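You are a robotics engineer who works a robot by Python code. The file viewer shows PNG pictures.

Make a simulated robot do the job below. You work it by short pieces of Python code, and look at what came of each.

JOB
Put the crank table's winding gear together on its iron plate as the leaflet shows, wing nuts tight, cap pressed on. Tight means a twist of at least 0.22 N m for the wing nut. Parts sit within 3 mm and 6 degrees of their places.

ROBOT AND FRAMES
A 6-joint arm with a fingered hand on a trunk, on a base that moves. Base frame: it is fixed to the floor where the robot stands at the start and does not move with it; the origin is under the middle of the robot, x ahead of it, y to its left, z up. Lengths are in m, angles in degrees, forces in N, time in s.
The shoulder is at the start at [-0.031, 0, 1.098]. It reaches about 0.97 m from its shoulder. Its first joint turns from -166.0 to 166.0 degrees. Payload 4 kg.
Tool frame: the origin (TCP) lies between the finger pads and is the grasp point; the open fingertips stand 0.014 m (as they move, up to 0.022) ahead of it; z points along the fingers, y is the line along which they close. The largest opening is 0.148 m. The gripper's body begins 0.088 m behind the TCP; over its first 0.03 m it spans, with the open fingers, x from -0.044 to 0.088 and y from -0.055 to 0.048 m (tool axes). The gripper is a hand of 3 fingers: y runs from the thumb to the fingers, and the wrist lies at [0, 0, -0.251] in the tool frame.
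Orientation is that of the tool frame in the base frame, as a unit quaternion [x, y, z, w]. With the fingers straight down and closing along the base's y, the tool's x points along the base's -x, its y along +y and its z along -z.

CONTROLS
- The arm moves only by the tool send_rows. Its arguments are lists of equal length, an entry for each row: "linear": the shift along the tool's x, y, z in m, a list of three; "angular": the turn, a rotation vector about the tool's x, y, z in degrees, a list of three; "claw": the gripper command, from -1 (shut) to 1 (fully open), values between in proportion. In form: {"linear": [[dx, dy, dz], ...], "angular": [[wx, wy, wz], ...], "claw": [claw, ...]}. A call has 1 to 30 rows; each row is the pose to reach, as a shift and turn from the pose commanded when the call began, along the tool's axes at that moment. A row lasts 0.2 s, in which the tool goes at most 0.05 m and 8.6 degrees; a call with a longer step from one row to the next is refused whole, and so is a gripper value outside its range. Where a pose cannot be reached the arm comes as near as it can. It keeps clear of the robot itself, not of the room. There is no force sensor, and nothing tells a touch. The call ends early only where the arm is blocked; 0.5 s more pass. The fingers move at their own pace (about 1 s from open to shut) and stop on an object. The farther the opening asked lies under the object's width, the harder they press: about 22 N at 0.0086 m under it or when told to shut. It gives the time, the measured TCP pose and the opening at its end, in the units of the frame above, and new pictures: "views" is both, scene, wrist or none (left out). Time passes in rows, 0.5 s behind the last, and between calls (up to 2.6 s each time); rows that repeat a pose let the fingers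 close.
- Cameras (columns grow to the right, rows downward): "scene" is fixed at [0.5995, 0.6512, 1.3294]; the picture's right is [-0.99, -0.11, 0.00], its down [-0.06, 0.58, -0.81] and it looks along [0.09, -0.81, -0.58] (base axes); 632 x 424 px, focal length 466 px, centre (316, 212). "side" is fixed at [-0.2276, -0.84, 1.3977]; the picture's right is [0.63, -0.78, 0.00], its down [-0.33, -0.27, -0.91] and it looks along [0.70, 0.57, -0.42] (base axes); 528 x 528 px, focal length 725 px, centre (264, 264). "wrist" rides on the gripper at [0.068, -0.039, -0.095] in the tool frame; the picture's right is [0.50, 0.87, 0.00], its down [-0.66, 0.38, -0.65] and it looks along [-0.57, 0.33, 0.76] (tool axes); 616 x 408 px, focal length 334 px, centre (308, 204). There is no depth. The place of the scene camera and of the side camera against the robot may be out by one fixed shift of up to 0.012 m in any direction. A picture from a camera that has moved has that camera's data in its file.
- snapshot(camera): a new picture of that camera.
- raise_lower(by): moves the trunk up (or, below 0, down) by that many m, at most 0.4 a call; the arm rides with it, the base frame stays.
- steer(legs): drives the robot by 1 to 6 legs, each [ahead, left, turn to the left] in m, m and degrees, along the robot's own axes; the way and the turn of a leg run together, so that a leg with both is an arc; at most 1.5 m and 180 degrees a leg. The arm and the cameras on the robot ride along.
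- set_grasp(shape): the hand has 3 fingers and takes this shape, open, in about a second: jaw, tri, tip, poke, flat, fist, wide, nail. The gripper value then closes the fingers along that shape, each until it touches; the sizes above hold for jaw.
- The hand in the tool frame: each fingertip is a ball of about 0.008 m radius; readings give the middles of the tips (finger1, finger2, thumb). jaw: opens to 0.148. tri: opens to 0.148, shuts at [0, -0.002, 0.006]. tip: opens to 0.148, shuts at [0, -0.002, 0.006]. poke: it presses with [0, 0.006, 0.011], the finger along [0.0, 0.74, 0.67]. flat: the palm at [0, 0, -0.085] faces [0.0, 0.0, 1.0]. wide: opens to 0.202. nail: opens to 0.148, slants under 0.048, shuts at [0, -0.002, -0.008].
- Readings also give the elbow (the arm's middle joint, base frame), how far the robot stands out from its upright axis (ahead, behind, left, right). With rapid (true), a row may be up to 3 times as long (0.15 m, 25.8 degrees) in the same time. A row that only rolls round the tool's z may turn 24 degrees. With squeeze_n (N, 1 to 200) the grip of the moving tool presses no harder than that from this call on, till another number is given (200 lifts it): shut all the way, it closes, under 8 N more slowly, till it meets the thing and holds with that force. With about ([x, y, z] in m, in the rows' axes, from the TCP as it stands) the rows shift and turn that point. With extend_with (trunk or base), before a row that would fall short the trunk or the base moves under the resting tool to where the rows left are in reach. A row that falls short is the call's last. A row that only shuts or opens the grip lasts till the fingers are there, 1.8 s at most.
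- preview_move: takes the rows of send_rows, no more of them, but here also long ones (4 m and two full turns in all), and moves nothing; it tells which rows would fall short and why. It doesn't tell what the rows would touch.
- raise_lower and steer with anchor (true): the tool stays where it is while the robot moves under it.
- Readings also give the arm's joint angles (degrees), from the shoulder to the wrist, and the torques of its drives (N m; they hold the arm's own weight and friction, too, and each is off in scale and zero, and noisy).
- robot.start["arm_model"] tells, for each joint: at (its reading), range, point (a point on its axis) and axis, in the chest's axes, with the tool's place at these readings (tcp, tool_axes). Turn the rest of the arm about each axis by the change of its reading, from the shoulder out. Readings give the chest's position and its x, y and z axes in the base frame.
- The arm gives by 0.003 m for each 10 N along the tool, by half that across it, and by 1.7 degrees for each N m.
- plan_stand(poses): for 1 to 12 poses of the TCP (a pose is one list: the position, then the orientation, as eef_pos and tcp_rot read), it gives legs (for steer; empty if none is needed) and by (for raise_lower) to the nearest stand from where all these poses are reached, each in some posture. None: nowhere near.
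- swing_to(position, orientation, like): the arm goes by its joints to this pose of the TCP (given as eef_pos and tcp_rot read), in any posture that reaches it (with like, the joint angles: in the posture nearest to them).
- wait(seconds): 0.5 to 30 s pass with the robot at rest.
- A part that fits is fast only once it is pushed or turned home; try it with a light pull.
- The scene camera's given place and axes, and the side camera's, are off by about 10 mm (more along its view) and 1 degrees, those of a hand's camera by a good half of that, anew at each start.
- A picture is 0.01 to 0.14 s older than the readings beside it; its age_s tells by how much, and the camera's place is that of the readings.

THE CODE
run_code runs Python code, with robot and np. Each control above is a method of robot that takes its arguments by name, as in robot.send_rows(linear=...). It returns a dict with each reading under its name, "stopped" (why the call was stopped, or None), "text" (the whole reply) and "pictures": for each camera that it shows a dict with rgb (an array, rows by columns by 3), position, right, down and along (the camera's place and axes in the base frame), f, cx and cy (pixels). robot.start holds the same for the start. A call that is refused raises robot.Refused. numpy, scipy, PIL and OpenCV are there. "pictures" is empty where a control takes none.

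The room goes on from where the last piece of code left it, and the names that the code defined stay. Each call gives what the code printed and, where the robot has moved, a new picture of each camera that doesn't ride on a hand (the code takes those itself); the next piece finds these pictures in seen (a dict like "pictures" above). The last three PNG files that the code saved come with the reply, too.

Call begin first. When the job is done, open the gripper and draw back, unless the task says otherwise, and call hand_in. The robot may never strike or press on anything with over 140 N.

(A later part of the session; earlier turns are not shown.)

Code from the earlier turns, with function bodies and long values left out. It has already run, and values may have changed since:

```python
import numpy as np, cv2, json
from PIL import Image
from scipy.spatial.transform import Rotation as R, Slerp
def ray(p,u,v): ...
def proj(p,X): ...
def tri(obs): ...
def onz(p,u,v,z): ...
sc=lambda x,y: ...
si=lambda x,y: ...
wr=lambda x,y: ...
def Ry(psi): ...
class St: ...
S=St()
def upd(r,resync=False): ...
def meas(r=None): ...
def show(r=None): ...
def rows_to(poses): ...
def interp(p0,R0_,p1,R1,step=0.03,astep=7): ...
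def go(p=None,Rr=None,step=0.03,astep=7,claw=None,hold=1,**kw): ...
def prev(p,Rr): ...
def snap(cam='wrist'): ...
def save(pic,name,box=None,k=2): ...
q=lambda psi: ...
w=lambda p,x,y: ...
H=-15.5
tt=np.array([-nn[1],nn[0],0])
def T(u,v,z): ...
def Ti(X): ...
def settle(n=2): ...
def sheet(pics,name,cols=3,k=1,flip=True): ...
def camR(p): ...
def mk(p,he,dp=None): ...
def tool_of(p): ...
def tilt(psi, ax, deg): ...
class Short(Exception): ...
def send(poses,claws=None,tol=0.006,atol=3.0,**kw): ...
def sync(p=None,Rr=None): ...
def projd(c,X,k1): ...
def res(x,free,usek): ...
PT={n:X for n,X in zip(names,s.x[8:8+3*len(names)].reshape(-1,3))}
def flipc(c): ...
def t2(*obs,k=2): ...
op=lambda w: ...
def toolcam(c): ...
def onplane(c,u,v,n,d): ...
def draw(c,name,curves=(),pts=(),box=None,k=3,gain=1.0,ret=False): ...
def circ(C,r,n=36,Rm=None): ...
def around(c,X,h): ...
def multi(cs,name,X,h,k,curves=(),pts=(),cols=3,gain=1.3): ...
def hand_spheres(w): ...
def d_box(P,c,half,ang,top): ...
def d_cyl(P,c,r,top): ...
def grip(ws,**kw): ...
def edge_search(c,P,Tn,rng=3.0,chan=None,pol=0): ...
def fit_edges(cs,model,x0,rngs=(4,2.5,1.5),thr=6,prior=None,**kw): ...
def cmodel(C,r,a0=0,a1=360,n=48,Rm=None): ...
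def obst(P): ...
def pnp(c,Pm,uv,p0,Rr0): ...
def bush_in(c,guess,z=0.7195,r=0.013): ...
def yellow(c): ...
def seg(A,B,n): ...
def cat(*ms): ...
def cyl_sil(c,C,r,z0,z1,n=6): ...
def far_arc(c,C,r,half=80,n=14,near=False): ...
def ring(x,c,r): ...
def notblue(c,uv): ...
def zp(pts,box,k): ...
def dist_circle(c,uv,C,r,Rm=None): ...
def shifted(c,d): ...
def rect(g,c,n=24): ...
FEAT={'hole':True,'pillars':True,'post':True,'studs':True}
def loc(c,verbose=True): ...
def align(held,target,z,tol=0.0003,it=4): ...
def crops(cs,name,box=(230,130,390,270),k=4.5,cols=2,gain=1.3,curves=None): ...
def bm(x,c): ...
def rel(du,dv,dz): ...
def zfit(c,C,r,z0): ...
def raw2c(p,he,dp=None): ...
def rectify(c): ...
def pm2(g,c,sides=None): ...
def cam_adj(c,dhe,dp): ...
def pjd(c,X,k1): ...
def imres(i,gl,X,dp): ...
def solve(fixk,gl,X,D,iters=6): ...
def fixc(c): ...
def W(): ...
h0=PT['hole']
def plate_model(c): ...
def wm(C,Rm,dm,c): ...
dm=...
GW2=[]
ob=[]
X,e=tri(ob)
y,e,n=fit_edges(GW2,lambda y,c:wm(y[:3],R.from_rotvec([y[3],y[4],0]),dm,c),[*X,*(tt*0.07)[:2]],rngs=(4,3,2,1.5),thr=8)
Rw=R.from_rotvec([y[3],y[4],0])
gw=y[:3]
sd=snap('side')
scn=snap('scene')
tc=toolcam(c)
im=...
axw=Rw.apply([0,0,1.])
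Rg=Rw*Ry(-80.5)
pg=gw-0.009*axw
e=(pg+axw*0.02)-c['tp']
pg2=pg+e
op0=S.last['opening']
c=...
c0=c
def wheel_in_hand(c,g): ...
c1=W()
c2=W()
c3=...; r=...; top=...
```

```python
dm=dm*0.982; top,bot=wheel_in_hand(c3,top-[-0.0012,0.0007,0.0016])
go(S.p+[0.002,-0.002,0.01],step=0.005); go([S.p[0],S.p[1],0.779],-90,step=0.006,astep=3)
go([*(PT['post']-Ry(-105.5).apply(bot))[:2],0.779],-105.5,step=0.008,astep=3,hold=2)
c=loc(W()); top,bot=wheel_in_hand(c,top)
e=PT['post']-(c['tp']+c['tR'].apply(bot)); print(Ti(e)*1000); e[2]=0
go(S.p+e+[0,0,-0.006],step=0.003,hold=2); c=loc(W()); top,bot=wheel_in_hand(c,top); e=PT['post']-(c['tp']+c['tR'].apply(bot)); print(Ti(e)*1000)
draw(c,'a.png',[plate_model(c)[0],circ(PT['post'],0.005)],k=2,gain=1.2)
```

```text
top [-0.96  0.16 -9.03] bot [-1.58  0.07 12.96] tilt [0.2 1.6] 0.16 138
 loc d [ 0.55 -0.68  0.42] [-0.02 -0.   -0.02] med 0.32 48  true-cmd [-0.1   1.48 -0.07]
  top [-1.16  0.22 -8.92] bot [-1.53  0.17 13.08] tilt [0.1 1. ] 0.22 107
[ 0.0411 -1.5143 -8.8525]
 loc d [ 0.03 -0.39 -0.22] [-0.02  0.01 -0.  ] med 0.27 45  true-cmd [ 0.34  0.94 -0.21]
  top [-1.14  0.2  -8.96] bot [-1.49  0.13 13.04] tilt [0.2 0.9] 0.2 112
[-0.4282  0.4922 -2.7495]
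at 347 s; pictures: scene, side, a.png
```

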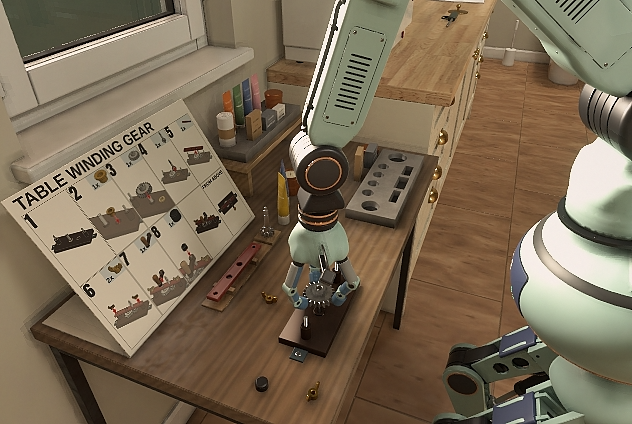

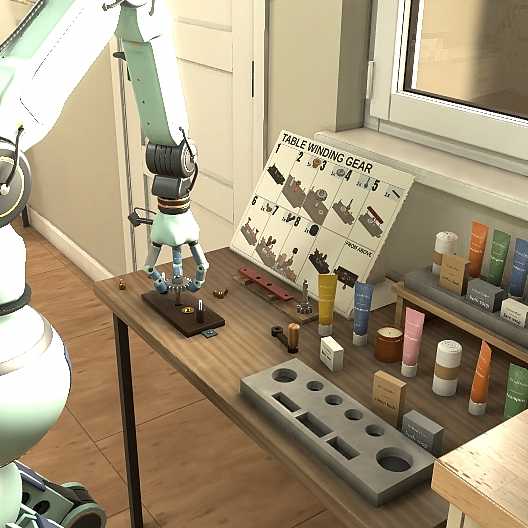

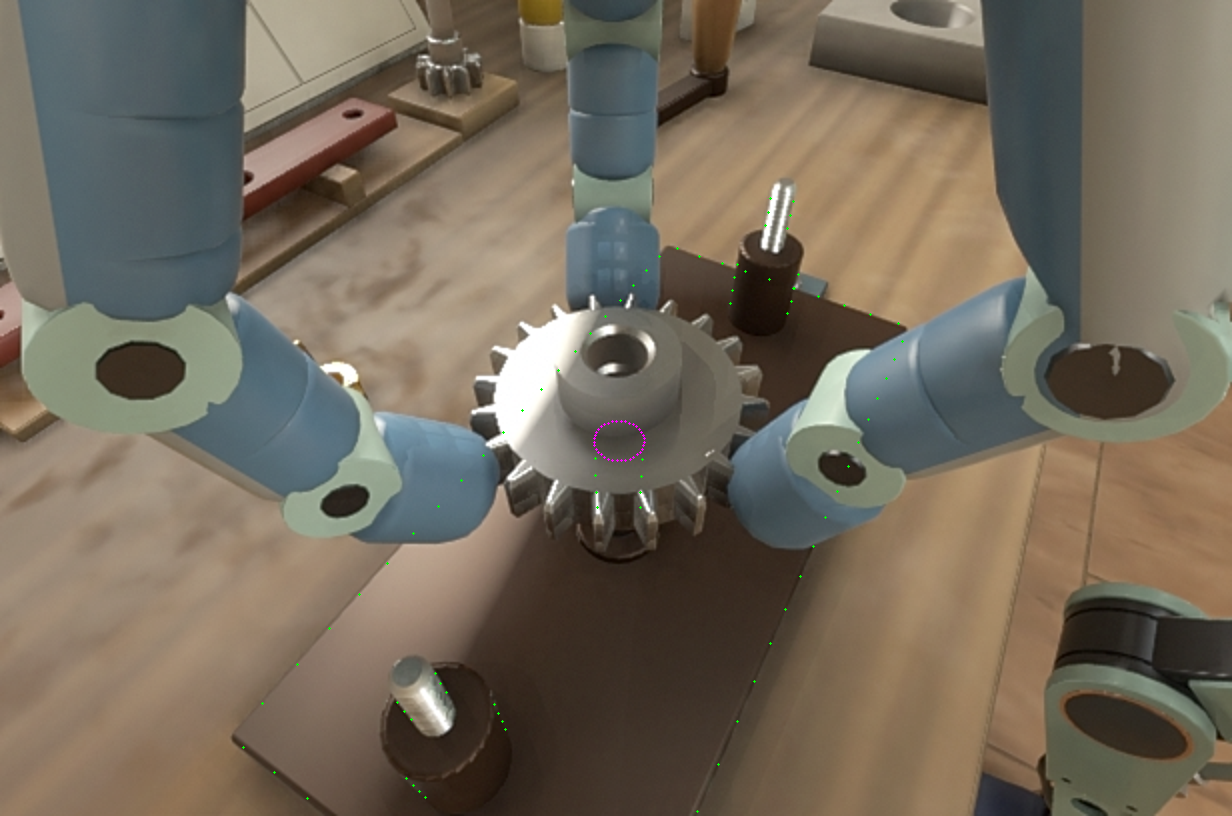

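```python
FEAT['post']=False
e[2]=0; go(S.p+e*0.6,hold=0) ; bz0=bot[2]
for dz in [0.002,0.002,0.002,0.002,0.003,0.004,0.005,0.005,0.004,0.003]:
    r=go(S.p-[0,0,dz],step=0.003,hold=1); c=loc(W()); top,bot=wheel_in_hand(c,top); pb_=c['tp']+c['tR'].apply(bot)
    print('  -> bottom',np.round(Ti(pb_-PT['post'])*1000,1),r['joint torques'][1],r['opening'])
    if bz0-bot[2]>0.0012 or c['tp'][2]-c['cp'][2]>0.0017: print('resist'); break
draw(c,'a.png',k=2,gain=1.2)
```

```text
loc d [ 0.33  0.04 -0.83] [-0.02  0.01  0.  ] med 0.2 44  true-cmd [ 0.72  0.55 -0.27]
  top [-1.16  0.21 -8.89] bot [-1.55  0.15 13.11] tilt [0.2 1. ] 0.18 105
  -> bottom [ 0.5 -0.7  0.6] -18.29 0.0516
 loc d [ 0.73 -0.2   0.12] [-0.16  0.   -0.02] med 0.18 42  true-cmd [0.73 0.64 0.11]
  top [-1.15  0.21 -8.89] bot [-1.54  0.11 13.1 ] tilt [0.3 1. ] 0.18 108
  -> bottom [ 0.5 -0.6 -1. ] -17.66 0.0515
 loc d [ 1.5   0.41 -1.33] [ 0.   -0.    0.01] med 0.19 35  true-cmd [ 0.72  0.55 -0.34]
  top [-1.17  0.19 -8.93] bot [-1.54  0.09 13.07] tilt [0.3 1. ] 0.2 115
  -> bottom [ 0.5 -0.7 -3.4] -17.82 0.0515
 loc d [-0.22 -0.46 -0.29] [-0.02  0.02 -0.05] med 0.23 44  true-cmd [ 0.76  1.16 -0.28]
  top [-1.15  0.16 -8.93] bot [-1.54  0.03 13.06] tilt [0.3 1. ] 0.18 109
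  -> bottom [ 0.5 -0.  -5.3] -18.2 0.0515
 loc d [-0.04 -0.17 -0.72] [-0.01  0.15 -0.  ] med 0.12 43  true-cmd [ 1.1   0.71 -0.28]
  top [-1.13  0.2  -8.93] bot [-1.54 -0.05 13.07] tilt [0.7 1.1] 0.21 114
  -> bottom [ 0.7 -0.5 -8.3] -17.98 0.0527
 loc d [-0.17  0.41  0.67] [-0.01  0.01 -0.02] med 0.16 44  true-cmd [0.97 0.74 0.31]
  top [-1.08  0.07 -8.97] bot [-1.42 -0.18 13.02] tilt [0.7 0.9] 0.19 111
  -> bottom [  0.5  -0.4 -11.7] -17.83 0.0521
 loc d [ 0.06 -0.27  0.31] [-0.2   0.01  0.01] med 0.12 48  true-cmd [ 0.19  0.62 -0.15]
  top [-1.03  0.11 -9.03] bot [-1.33 -0.07 12.97] tilt [0.5 0.8] 0.18 110
  -> bottom [ -0.2  -0.4 -17.1] -17.9 0.0521
 loc d [-0.23 -0.68 -0.7 ] [-0.02  0.28 -0.11] med 0.2 53  true-cmd [0.32 0.62 0.3 ]
  top [-1.1   0.13 -8.87] bot [-1.47 -0.06 13.13] tilt [0.5 1. ] 0.17 117
  -> bottom [ -0.1  -0.5 -21.8] -18.49 0.0521
 loc d [ 0.18 -0.45  0.59] [-0.42  0.    0.05] med 0.22 48  true-cmd [-0.08  1.74 -0.02]
  top [-1.11  0.05 -8.83] bot [-1.48 -0.12 13.17] tilt [0.4 1. ] 0.25 113
  -> bottom [ -0.5   0.5 -26.2] -18.19 0.0521
 loc d [-1.52 -0.54 -0.57] [-0.01  0.22 -0.04] med 0.19 56  true-cmd [0.86 0.24 0.71]
  top [-1.    0.04 -8.78] bot [-1.4  -0.1  13.21] tilt [0.4 1. ] 0.17 96
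  -> bottom [  0.4  -0.8 -28.5] -18.23 0.0518
at 354 s; pictures: scene, side, a.png
```

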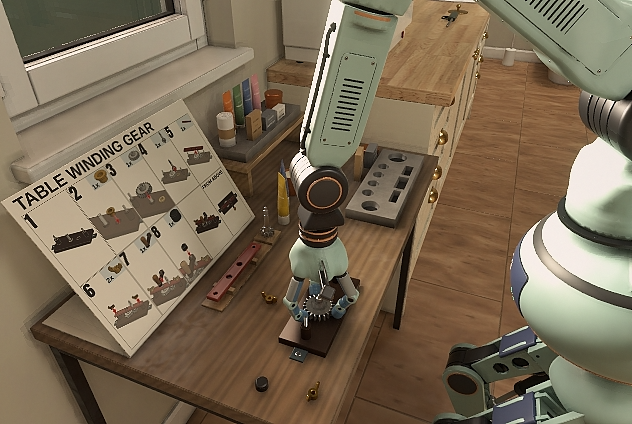

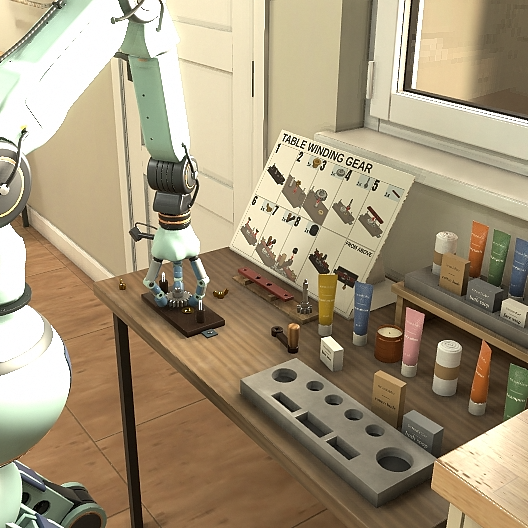

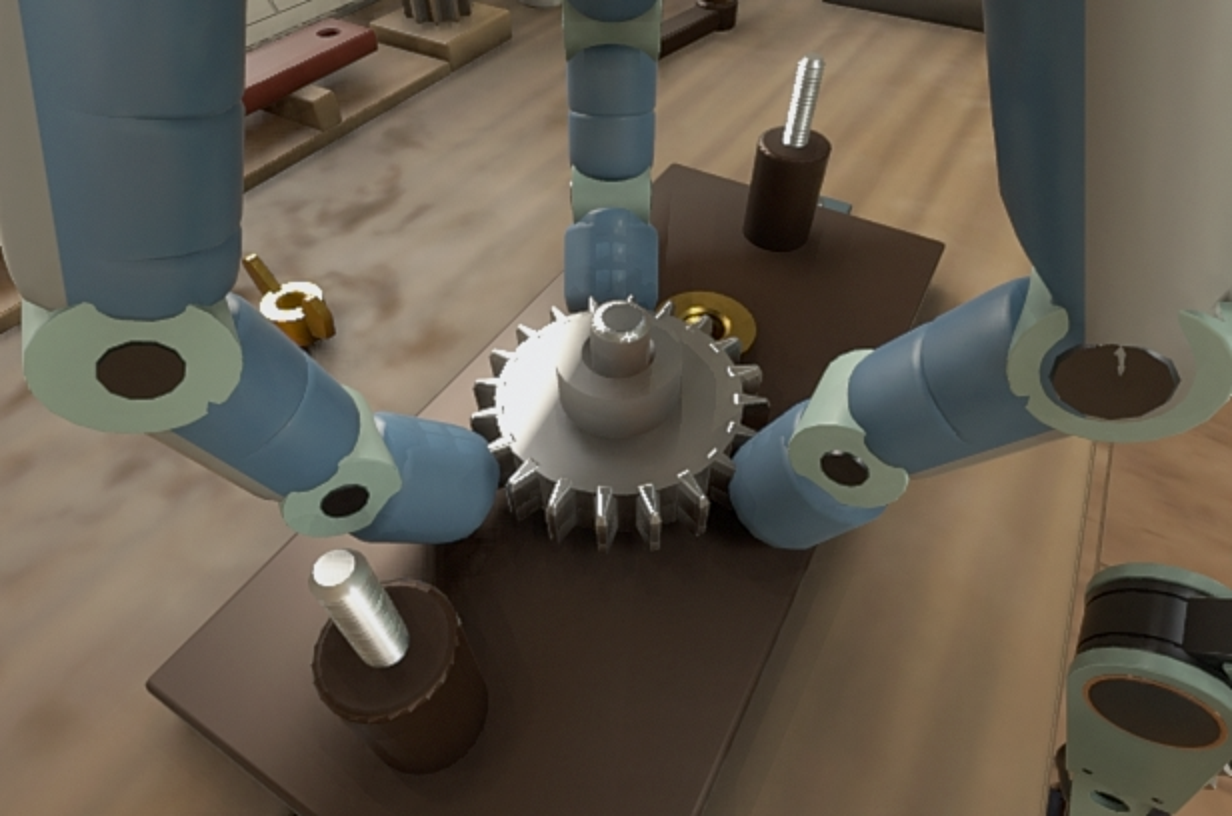

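```python
for dz in [0.0015,0.0015]:
    r=go(S.p-[0,0,dz],hold=1); c=loc(W()); top,bot=wheel_in_hand(c,top); print(np.round(Ti(c['tp']+c['tR'].apply(bot)),4),r['joint torques'][1])
r=grip([0.045,0.054,0.06,0.066,0.07,0.07]); print(r['opening'])
go([S.p[0],S.p[1],0.80],step=0.01,hold=2); GW3=[loc(W())]
go(T(0.612,0.245,0.80),-45.5,astep=8,hold=3); GW3.append(loc(W()))
go(T(0.6184,0.23,0.80),44.5,astep=8,hold=3); GW3.append(loc(W()))
y,e,n=fit_edges(GW3,lambda y,c:wm(y[:3],R.from_rotvec([y[3],y[4],0]),dm,c),[*PT['post'][:2],0.7486,0,0],rngs=(4,3,2,1.5),thr=8); print(Ti(y[:3]),np.degrees(y[3:]),e,n); gw=y[:3]
multi(GW3,'a.png',T(0.6184,0.245,0.735),100,2.6,[circ(gw,dm[0]),circ(gw-[0,0,0.01],dm[2])],gain=1.3)
```

```text
loc d [ 0.11 -0.47 -0.03] [-0.23  0.01  0.01] med 0.2 55  true-cmd [0.89 0.3  0.45]
  top [-0.94 -0.05 -8.9 ] bot [-1.28 -0.2  13.1 ] tilt [0.4 0.9] 0.18 101
[0.6188 0.2536 0.7269] -18.25
 loc d [ 0.74 -0.6  -0.1 ] [-0.01  0.01  0.03] med 0.18 54  true-cmd [0.77 0.4  1.59]
  top [-1.46 -0.38 -9.17] bot [-1.47 -0.26 12.83] tilt [-0.3  0. ] 0.19 105
[0.6186 0.2536 0.7268] -17.66
0.0719
 loc d [-0.17  0.38  0.02] [-0.02  0.02 -0.01] med 0.31 55  true-cmd [0.23 0.21 0.67]
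 loc d [ 0.66  0.14 -0.43] [-0.01  0.    0.06] med 0.2 50  true-cmd [0.14 1.62 0.28]
 loc d [-0.18 -0.26 -0.19] [-0.02  0.01  0.01] med 0.36 52  true-cmd [0.96 0.02 0.91]
[0.6182 0.2537 0.749 ] [ 0.438  -0.1262] 0.32686016732380196 340
at 365 s; pictures: scene, side, a.png
```

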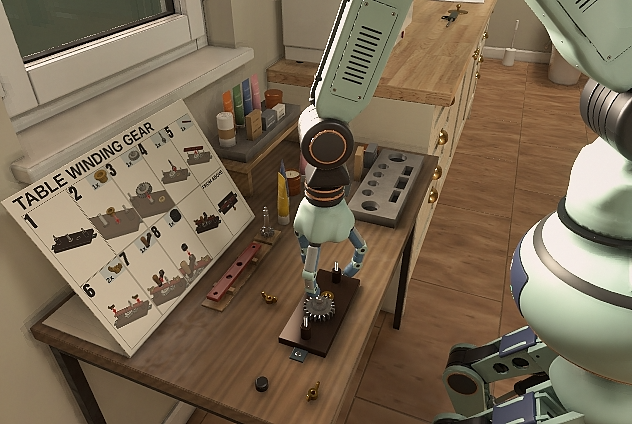

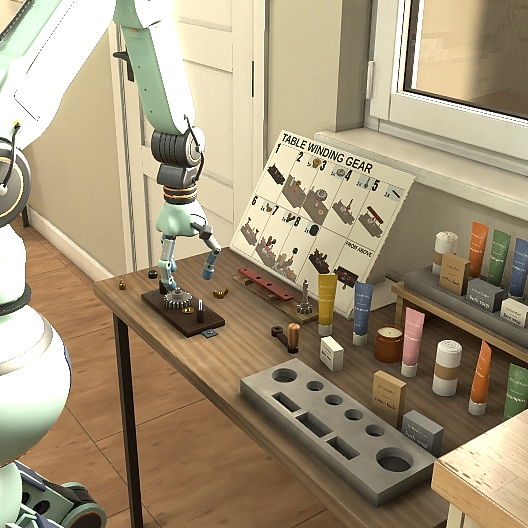

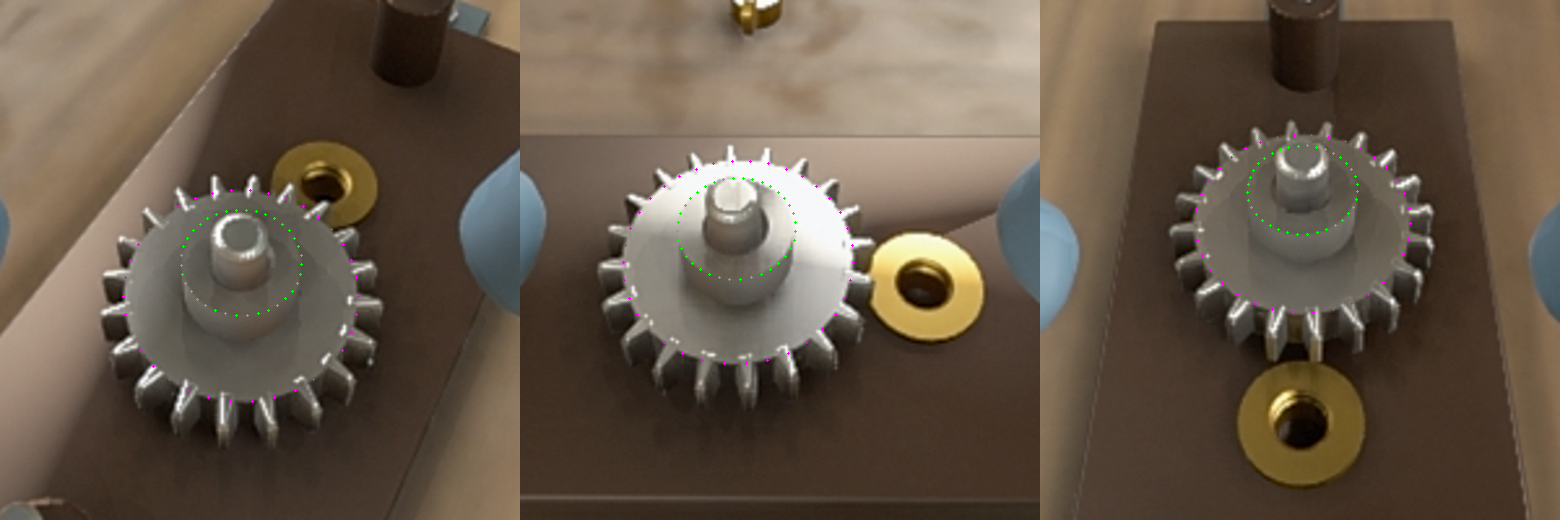

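```python
go(T(0.66,0.2,0.84),-45.5,astep=8,claw=op(0.06))
PN=[]
go(T(0.76,0.105,0.83),-45.5,hold=3); PN.append(W())
go(T(0.745,0.115,0.795),tilt(-45.5,'p',-15),astep=6,hold=3); PN.append(W())
go(T(0.76,0.135,0.83),-100,astep=8); go(T(0.79,0.14,0.825),-135.5,astep=8,hold=3); PN.append(W())
go(T(0.78,0.12,0.88),-80,astep=8); go(T(0.80,0.10,0.87),10,astep=8,hold=3); PN.append(W()); show()
multi(PN,'a.png',T(0.803,0.095,0.755),90,4,cols=2,gain=1.3)
save(PN[0],'b.png')
```

```text
t 379.8 pos [ 0.7968 -0.1171  0.8706] err mm [-0.8  0.3  0.6] rot err [ 0.22  0.13 -0.02] open 0.0595 stopped None
  q [-0.9, 36.8, 0.0, 88.1, 0.0, 46.3, -114.6] tau [-0.46, -19.6, 1.38, -5.05, -0.16, -0.14, 0.21]
at 380 s; pictures: scene, side, a.png, b.png
```

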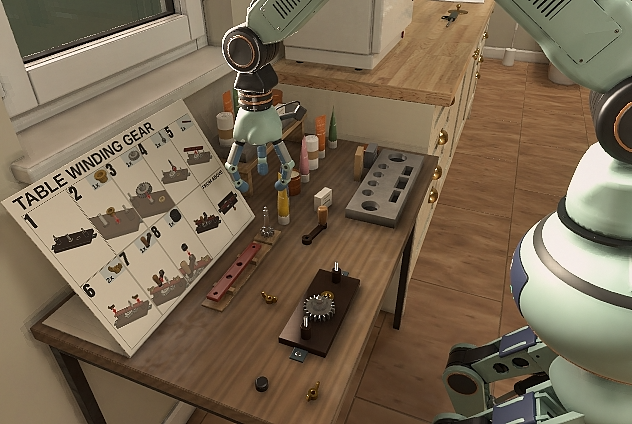

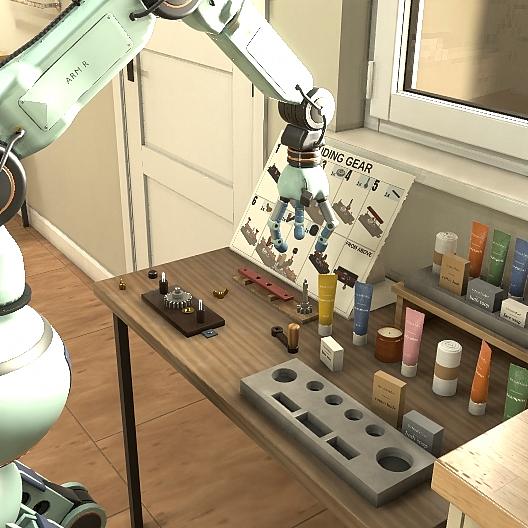

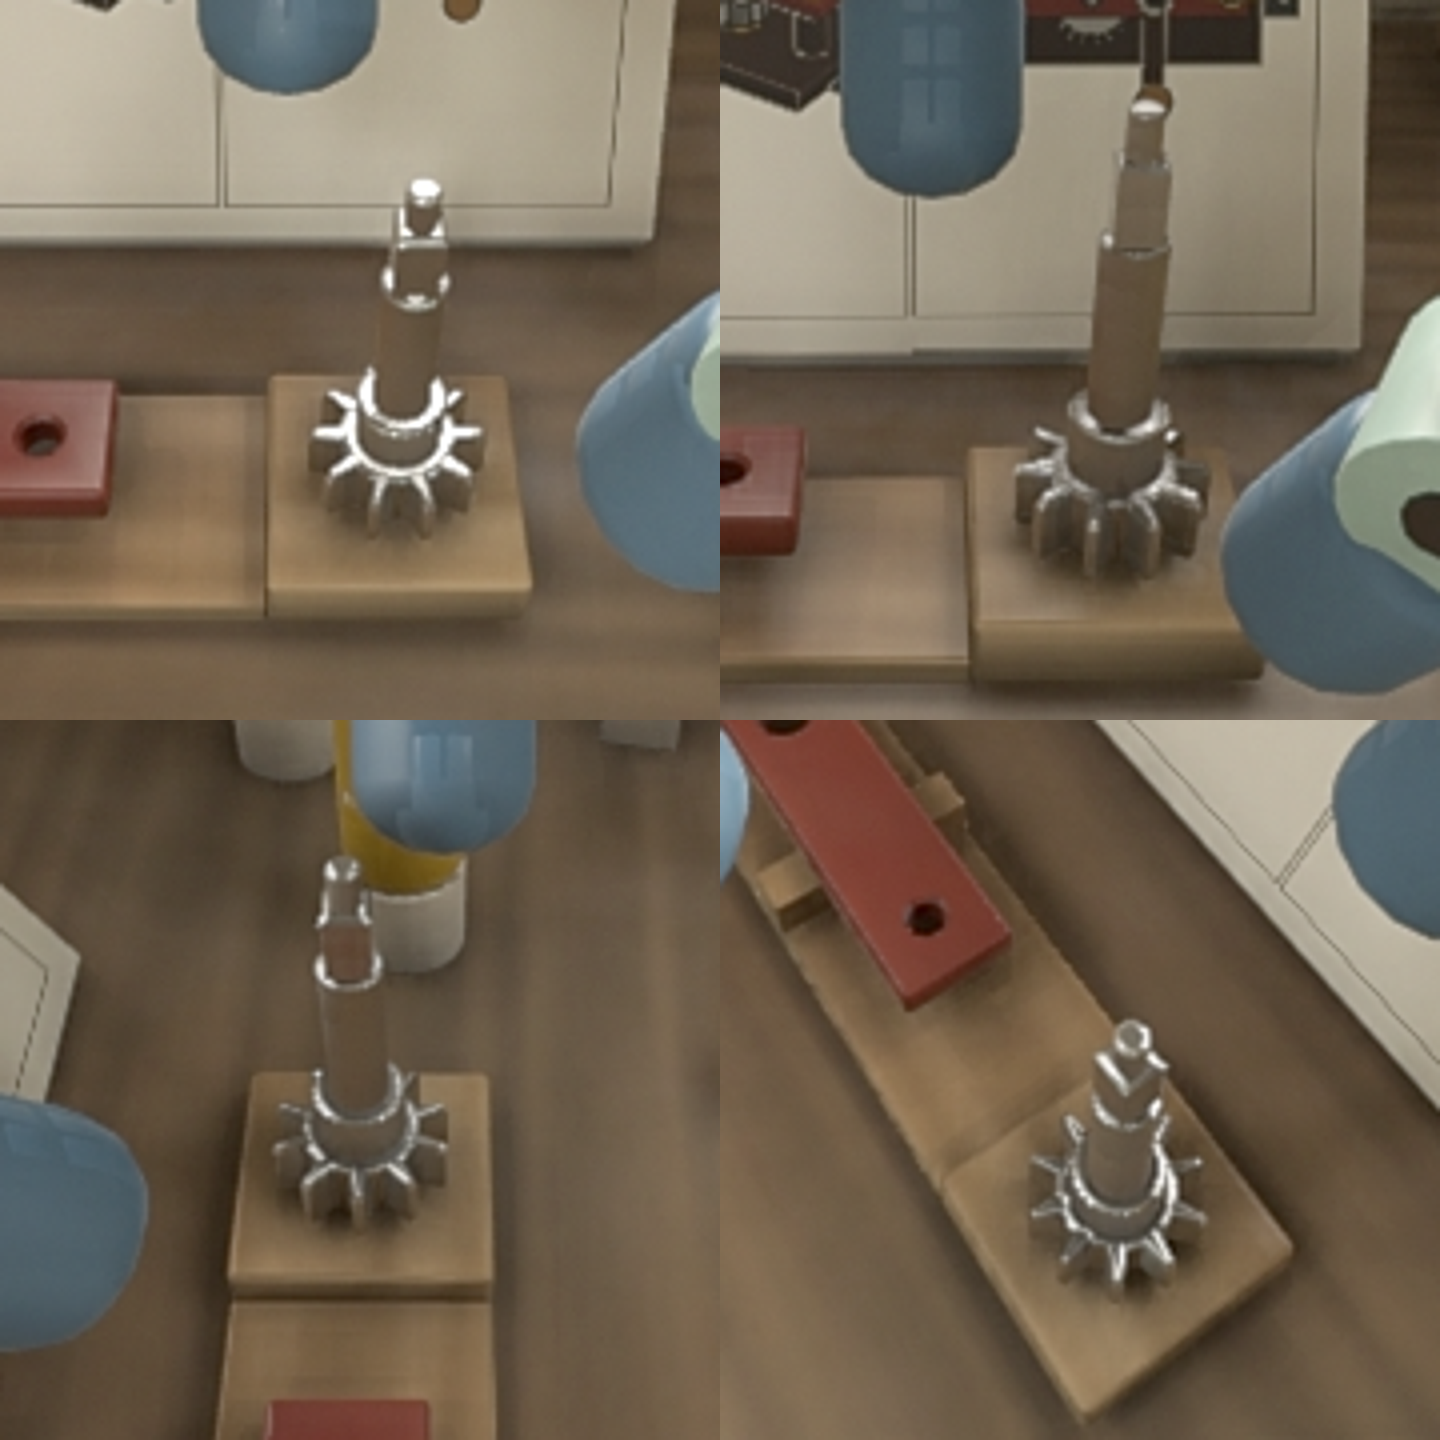

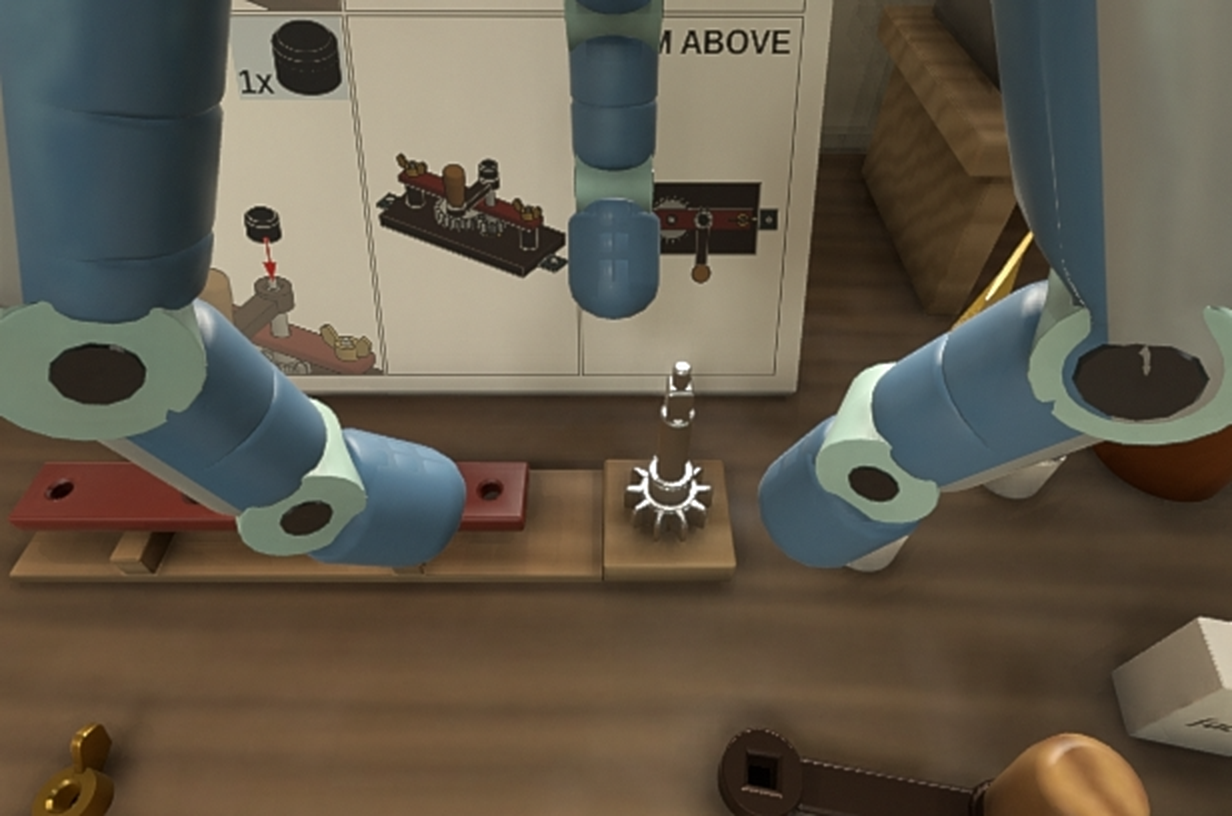

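```python
CP=T(0.803,0.095,0.755)
def pk(cs,pts,C,h,k,cols=2):
    ob=[]
    for i,(c,p) in enumerate(zip(cs,pts)):
        if p is None: continue
        b=around(c,C,h); w_=int(2*h*k); ob.append((c,*zp([(p[0]-(i%cols)*w_,p[1]-(i//cols)*w_)],b,k)[0]))
    return tri(ob)
X,e=pk(PN,[(425,189),(1149,106),(342,867),(1132,1038)],CP,90,4); print('tip',Ti(X),e); ptip=X
x,e,n=fit_edges(PN,lambda x,c:cyl_sil(c,x[:2],x[2],0.752,0.768,8),[*X[:2],0.005],thr=4,rngs=(3,2,1.5)); print('shank',Ti(np.array([*x[:2],0])),x[2],e,n); pxy=x[:2]
for nm,pts in dict(blockFL=[(268,590),(972,622),(492,1284),(946,1175)],blockFR=[(531,588),None,(488,1073),(1088,1420)],blockBR=[(506,376),None,(252,1074),(1292,1247)]).items():
    X,e=pk(PN,pts,CP,90,4); print(nm,Ti(X),e)
def teeth(C,r0,r1,N,ph,z,Rm=None):
    out=[]
    for k in range(N):
        a=np.radians(ph+360/N*k); 
        for r_ in np.linspace(r0,r1,3): out.append([r_*np.cos(a),r_*np.sin(a),z])
    out=np.array(out); return np.asarray(C)+(out if Rm is None else Rm.apply(out))
def sq(C,h,ph,z,Rm=None):
    P=np.vstack([seg([h,-h,z],[h,h,z],5)[0],seg([h,h,z],[-h,h,z],5)[0],seg([-h,h,z],[-h,-h,z],5)[0],seg([-h,-h,z],[h,-h,z],5)[0]]); P=R.from_euler('z',ph,degrees=True).apply(P)
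    return np.asarray(C)+(P if Rm is None else Rm.apply(P))
C0=np.array([*pxy,0])
multi(PN,'a.png',CP,70,5.2,[circ(C0+[0,0,ptip[2]],0.0025,12),sq(C0,0.0035,H,0.786),circ(C0+[0,0,0.774],0.005,16),circ(C0+[0,0,0.745],0.0075,24),teeth(C0,0.010,0.0155,10,H+90,0.7345)],cols=2,gain=1.0)
```

```text
tip [0.8044 0.088  0.7931] [array([ 0.4, -0.7]), array([1.2, 1. ]), array([-0.3,  0.2]), array([-1. , -1.2])]
shank [0.8043 0.0887 0.    ] 0.004932646841849663 0.37767724574353395 47
blockFL [0.7833 0.1098 0.7214] [array([ 0.2, -1.6]), array([1.6, 1.5]), array([-1.3,  0.1]), array([-2.2, -0.4])]
blockFR [0.7828 0.0655 0.721 ] [array([ 1.7, -0.1]), array([-0.6,  0.5]), array([-1.3, -0.8])]
blockBR [0.8261 0.0661 0.7213] [array([ 0.4, -0.4]), array([0.2, 0.4]), array([-0.2, -0. ])]
at 380 s; pictures: a.png
```

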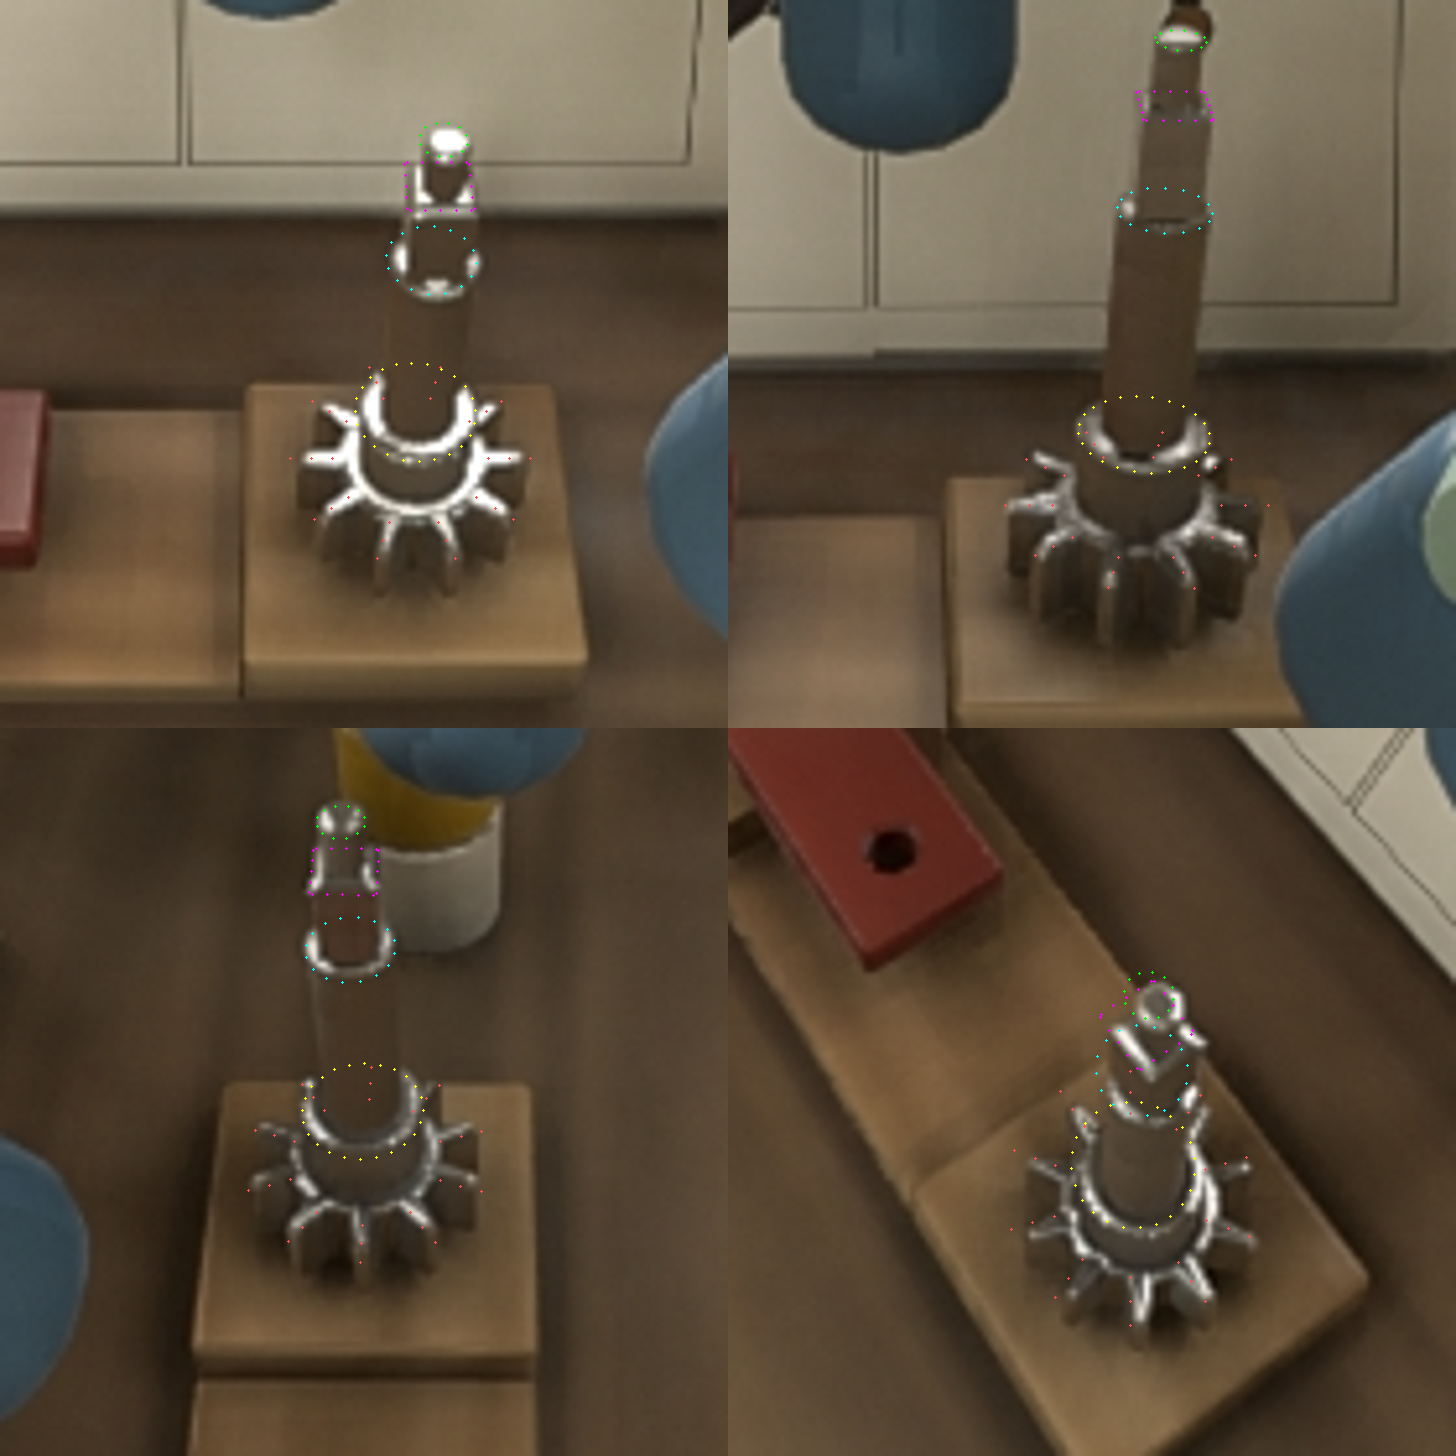

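```python
pxy=T(0.8044,0.0882,0)[:2]
go([*pxy,0.87],-75.5,astep=8,claw=op(0.026),hold=2); c=W()
go([*pxy,0.82],step=0.012,hold=2); c0=W()
go([*pxy,0.79],step=0.008,hold=2); c1=W(); print(Ti(c1['tp']))
def shaft_curves(B,Rm=None,ph=H+90):
    up=lambda z:(np.asarray(B)+(np.array([0,0,z]) if Rm is None else Rm.apply([0,0,z])))
    return [circ(up(0.071),0.0024,12,Rm),sq(B,0.0034,ph,0.064,Rm),circ(up(0.052),0.0049,16,Rm),circ(up(0.0225),0.007,24,Rm),teeth(B,0.009,0.0142,10,ph,0.012,Rm)]
B0=np.array([*pxy,0.722])
ims=[draw(cc,None,shaft_curves(B0),box=(100,40,516,380),k=1.8,ret=True) for cc in (c0,c1)]; Image.fromarray(np.hstack(ims)).save('a.png'); save(c,'b.png')
```

```text
[0.804  0.0891 0.7909]
at 385 s; pictures: scene, side, a.png, b.png
```

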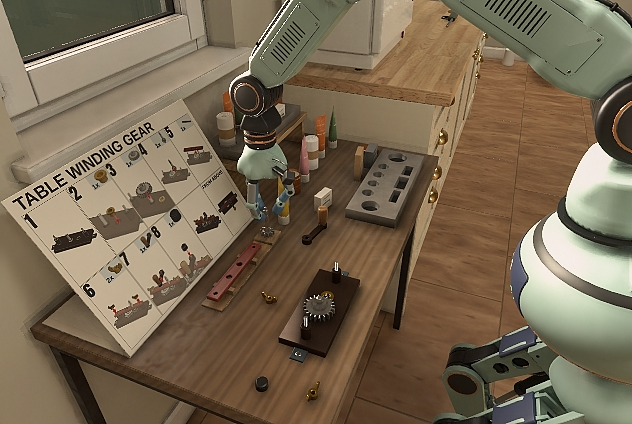

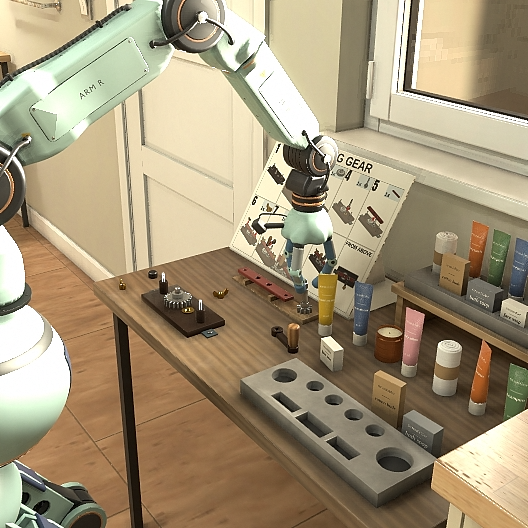

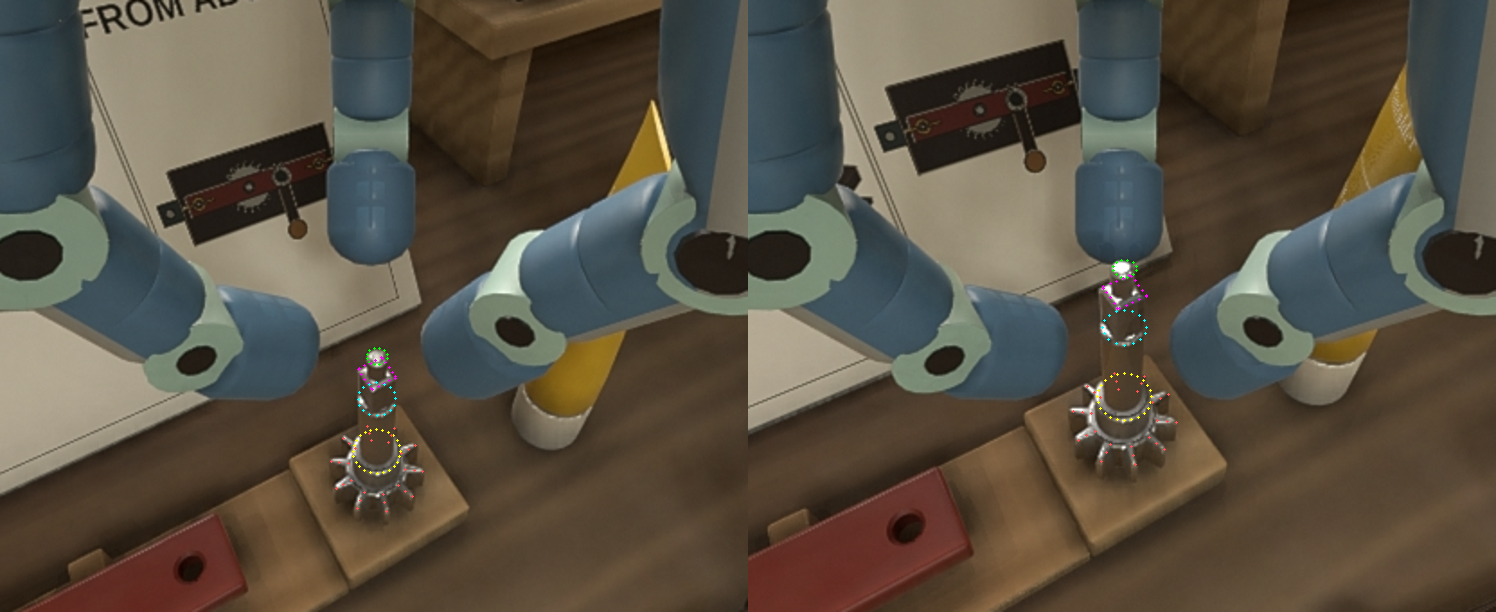

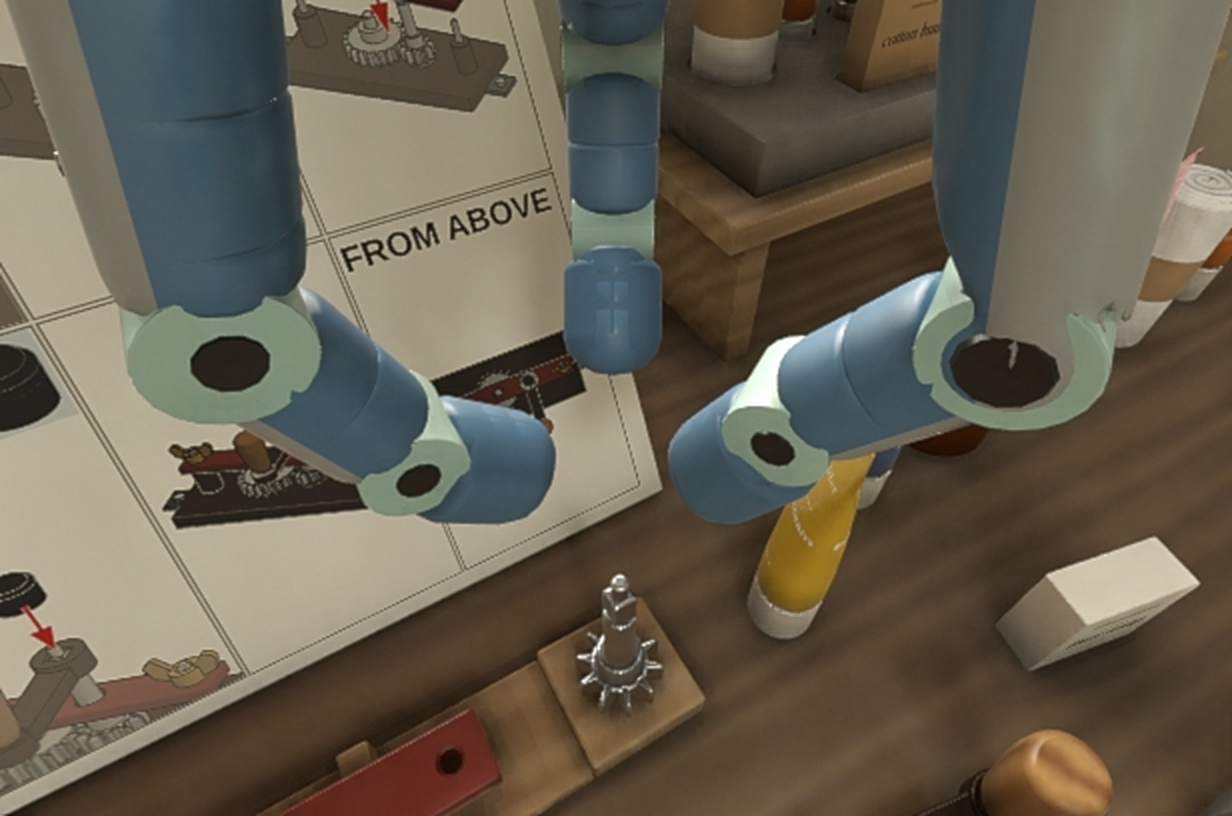

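```python
go(S.p+c1['right']*0.0004-[0,0,0.0265],step=0.006,hold=2); c0=W(); print(Ti(c0['tp']))
r=grip([0.021,0.017,0.013,0.009,0.004,0,0,0],squeeze_n=8); print(r['opening'],r['fingertips']); c1=W()
r=go(S.p+[0,0,0.006],step=0.002,hold=1); c2=W()
r=go(S.p+[0,0,0.016],step=0.004,hold=2); print(r['opening'],r['fingertips']); c3=W()
Bt=c0['tR'].inv().apply(B0-c0['tp']); print(Bt)
crops([c0,c1,c2,c3],'a.png',box=(220,90,400,310),k=3.5,gain=1.2,curves=lambda c:shaft_curves(c['tp']+c['tR'].apply(Bt)))
```

```text
[0.804  0.0885 0.763 ]
0.0136 [[0.0097, 0.0063, 0.004], [-0.0082, 0.0046, 0.0044], [-0.0005, -0.0121, 0.0043]]
0.0137 [[0.0097, 0.0063, 0.004], [-0.0082, 0.0046, 0.0044], [-0.0005, -0.0121, 0.0043]]
[-0.0005  0.0001  0.041 ]
at 392 s; pictures: scene, side, a.png
```

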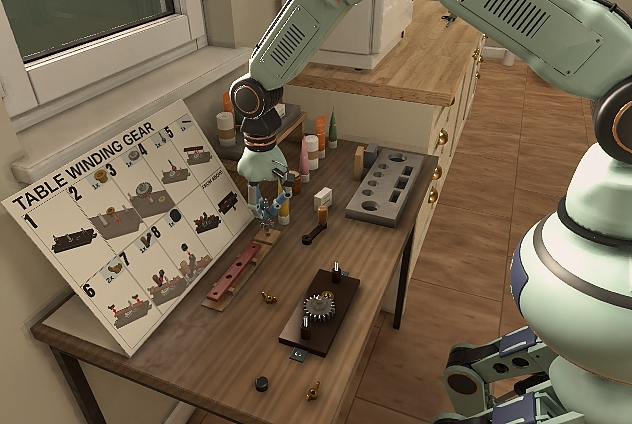

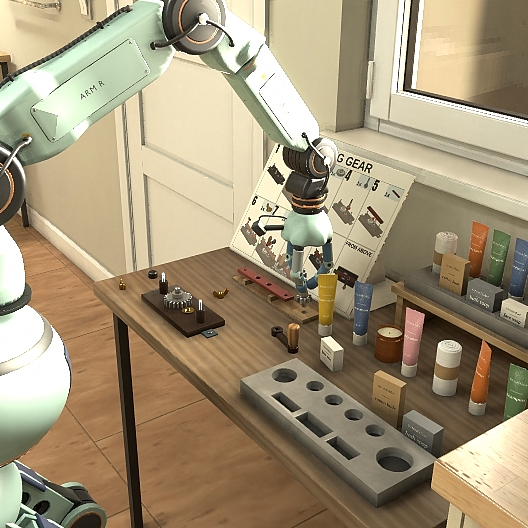

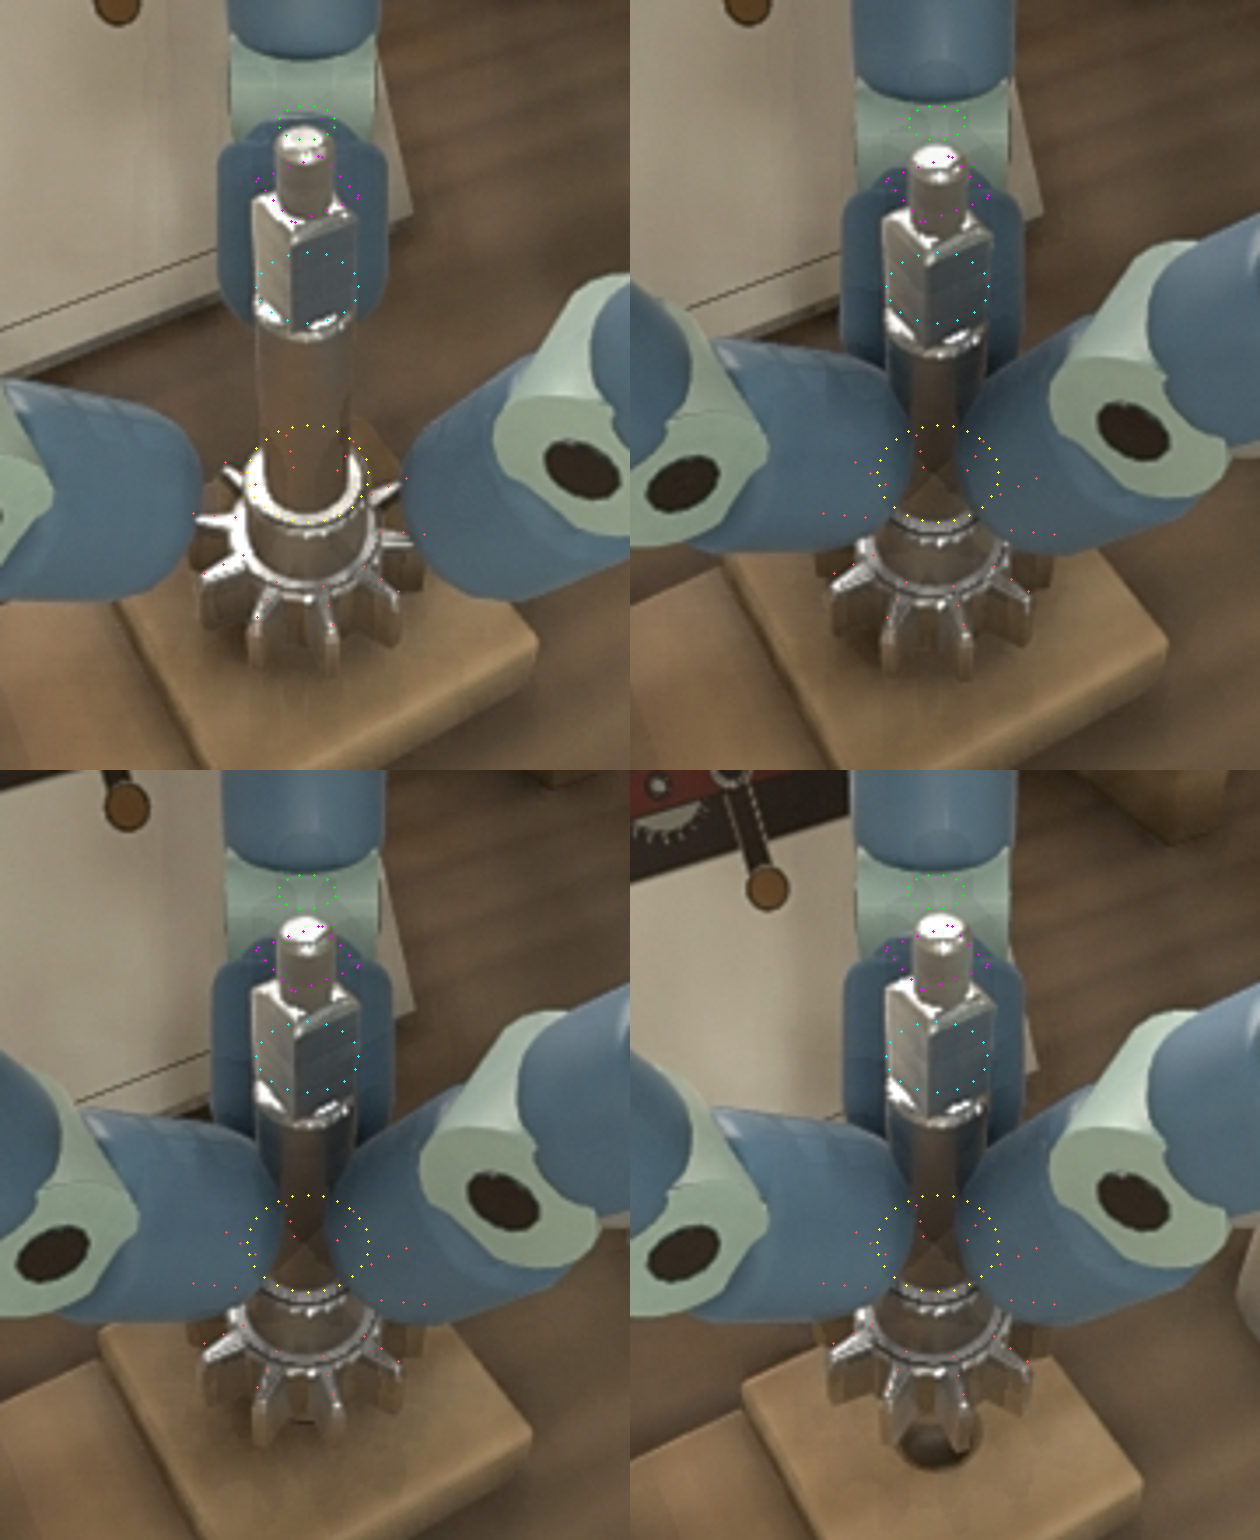

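```python
go([*S.p[:2],0.84],step=0.012); go([*h0[:2],0.84],-73.5,step=0.02,astep=3); r=go([*h0[:2],0.80],step=0.01,hold=3); print(r['opening']); c4=loc(W())
sd=snap('side'); scn=snap('scene')
im=np.hstack([np.array(Image.fromarray(sd['rgb'][250:330,150:230]).resize((800,800),Image.LANCZOS)),np.array(Image.fromarray(scn['rgb'][240:320,290:370]).resize((800,800),Image.LANCZOS))])
Image.fromarray(im).save('c.png')
draw(c4,'a.png',[plate_model(c4)[0],circ(h0+[0,0,0.003],0.0058)],k=2,gain=1.2)
crops([c3,c4],'b.png',box=(220,90,400,340),k=3.5,gain=1.2)
```

```text
0.0133
 loc d [-0.14 -1.31 -0.83] [-0.01  0.01  0.19] med 0.24 47  true-cmd [ 0.58  0.58 -1.  ]
at 398 s; pictures: scene, side, c.png, a.png, b.png
```

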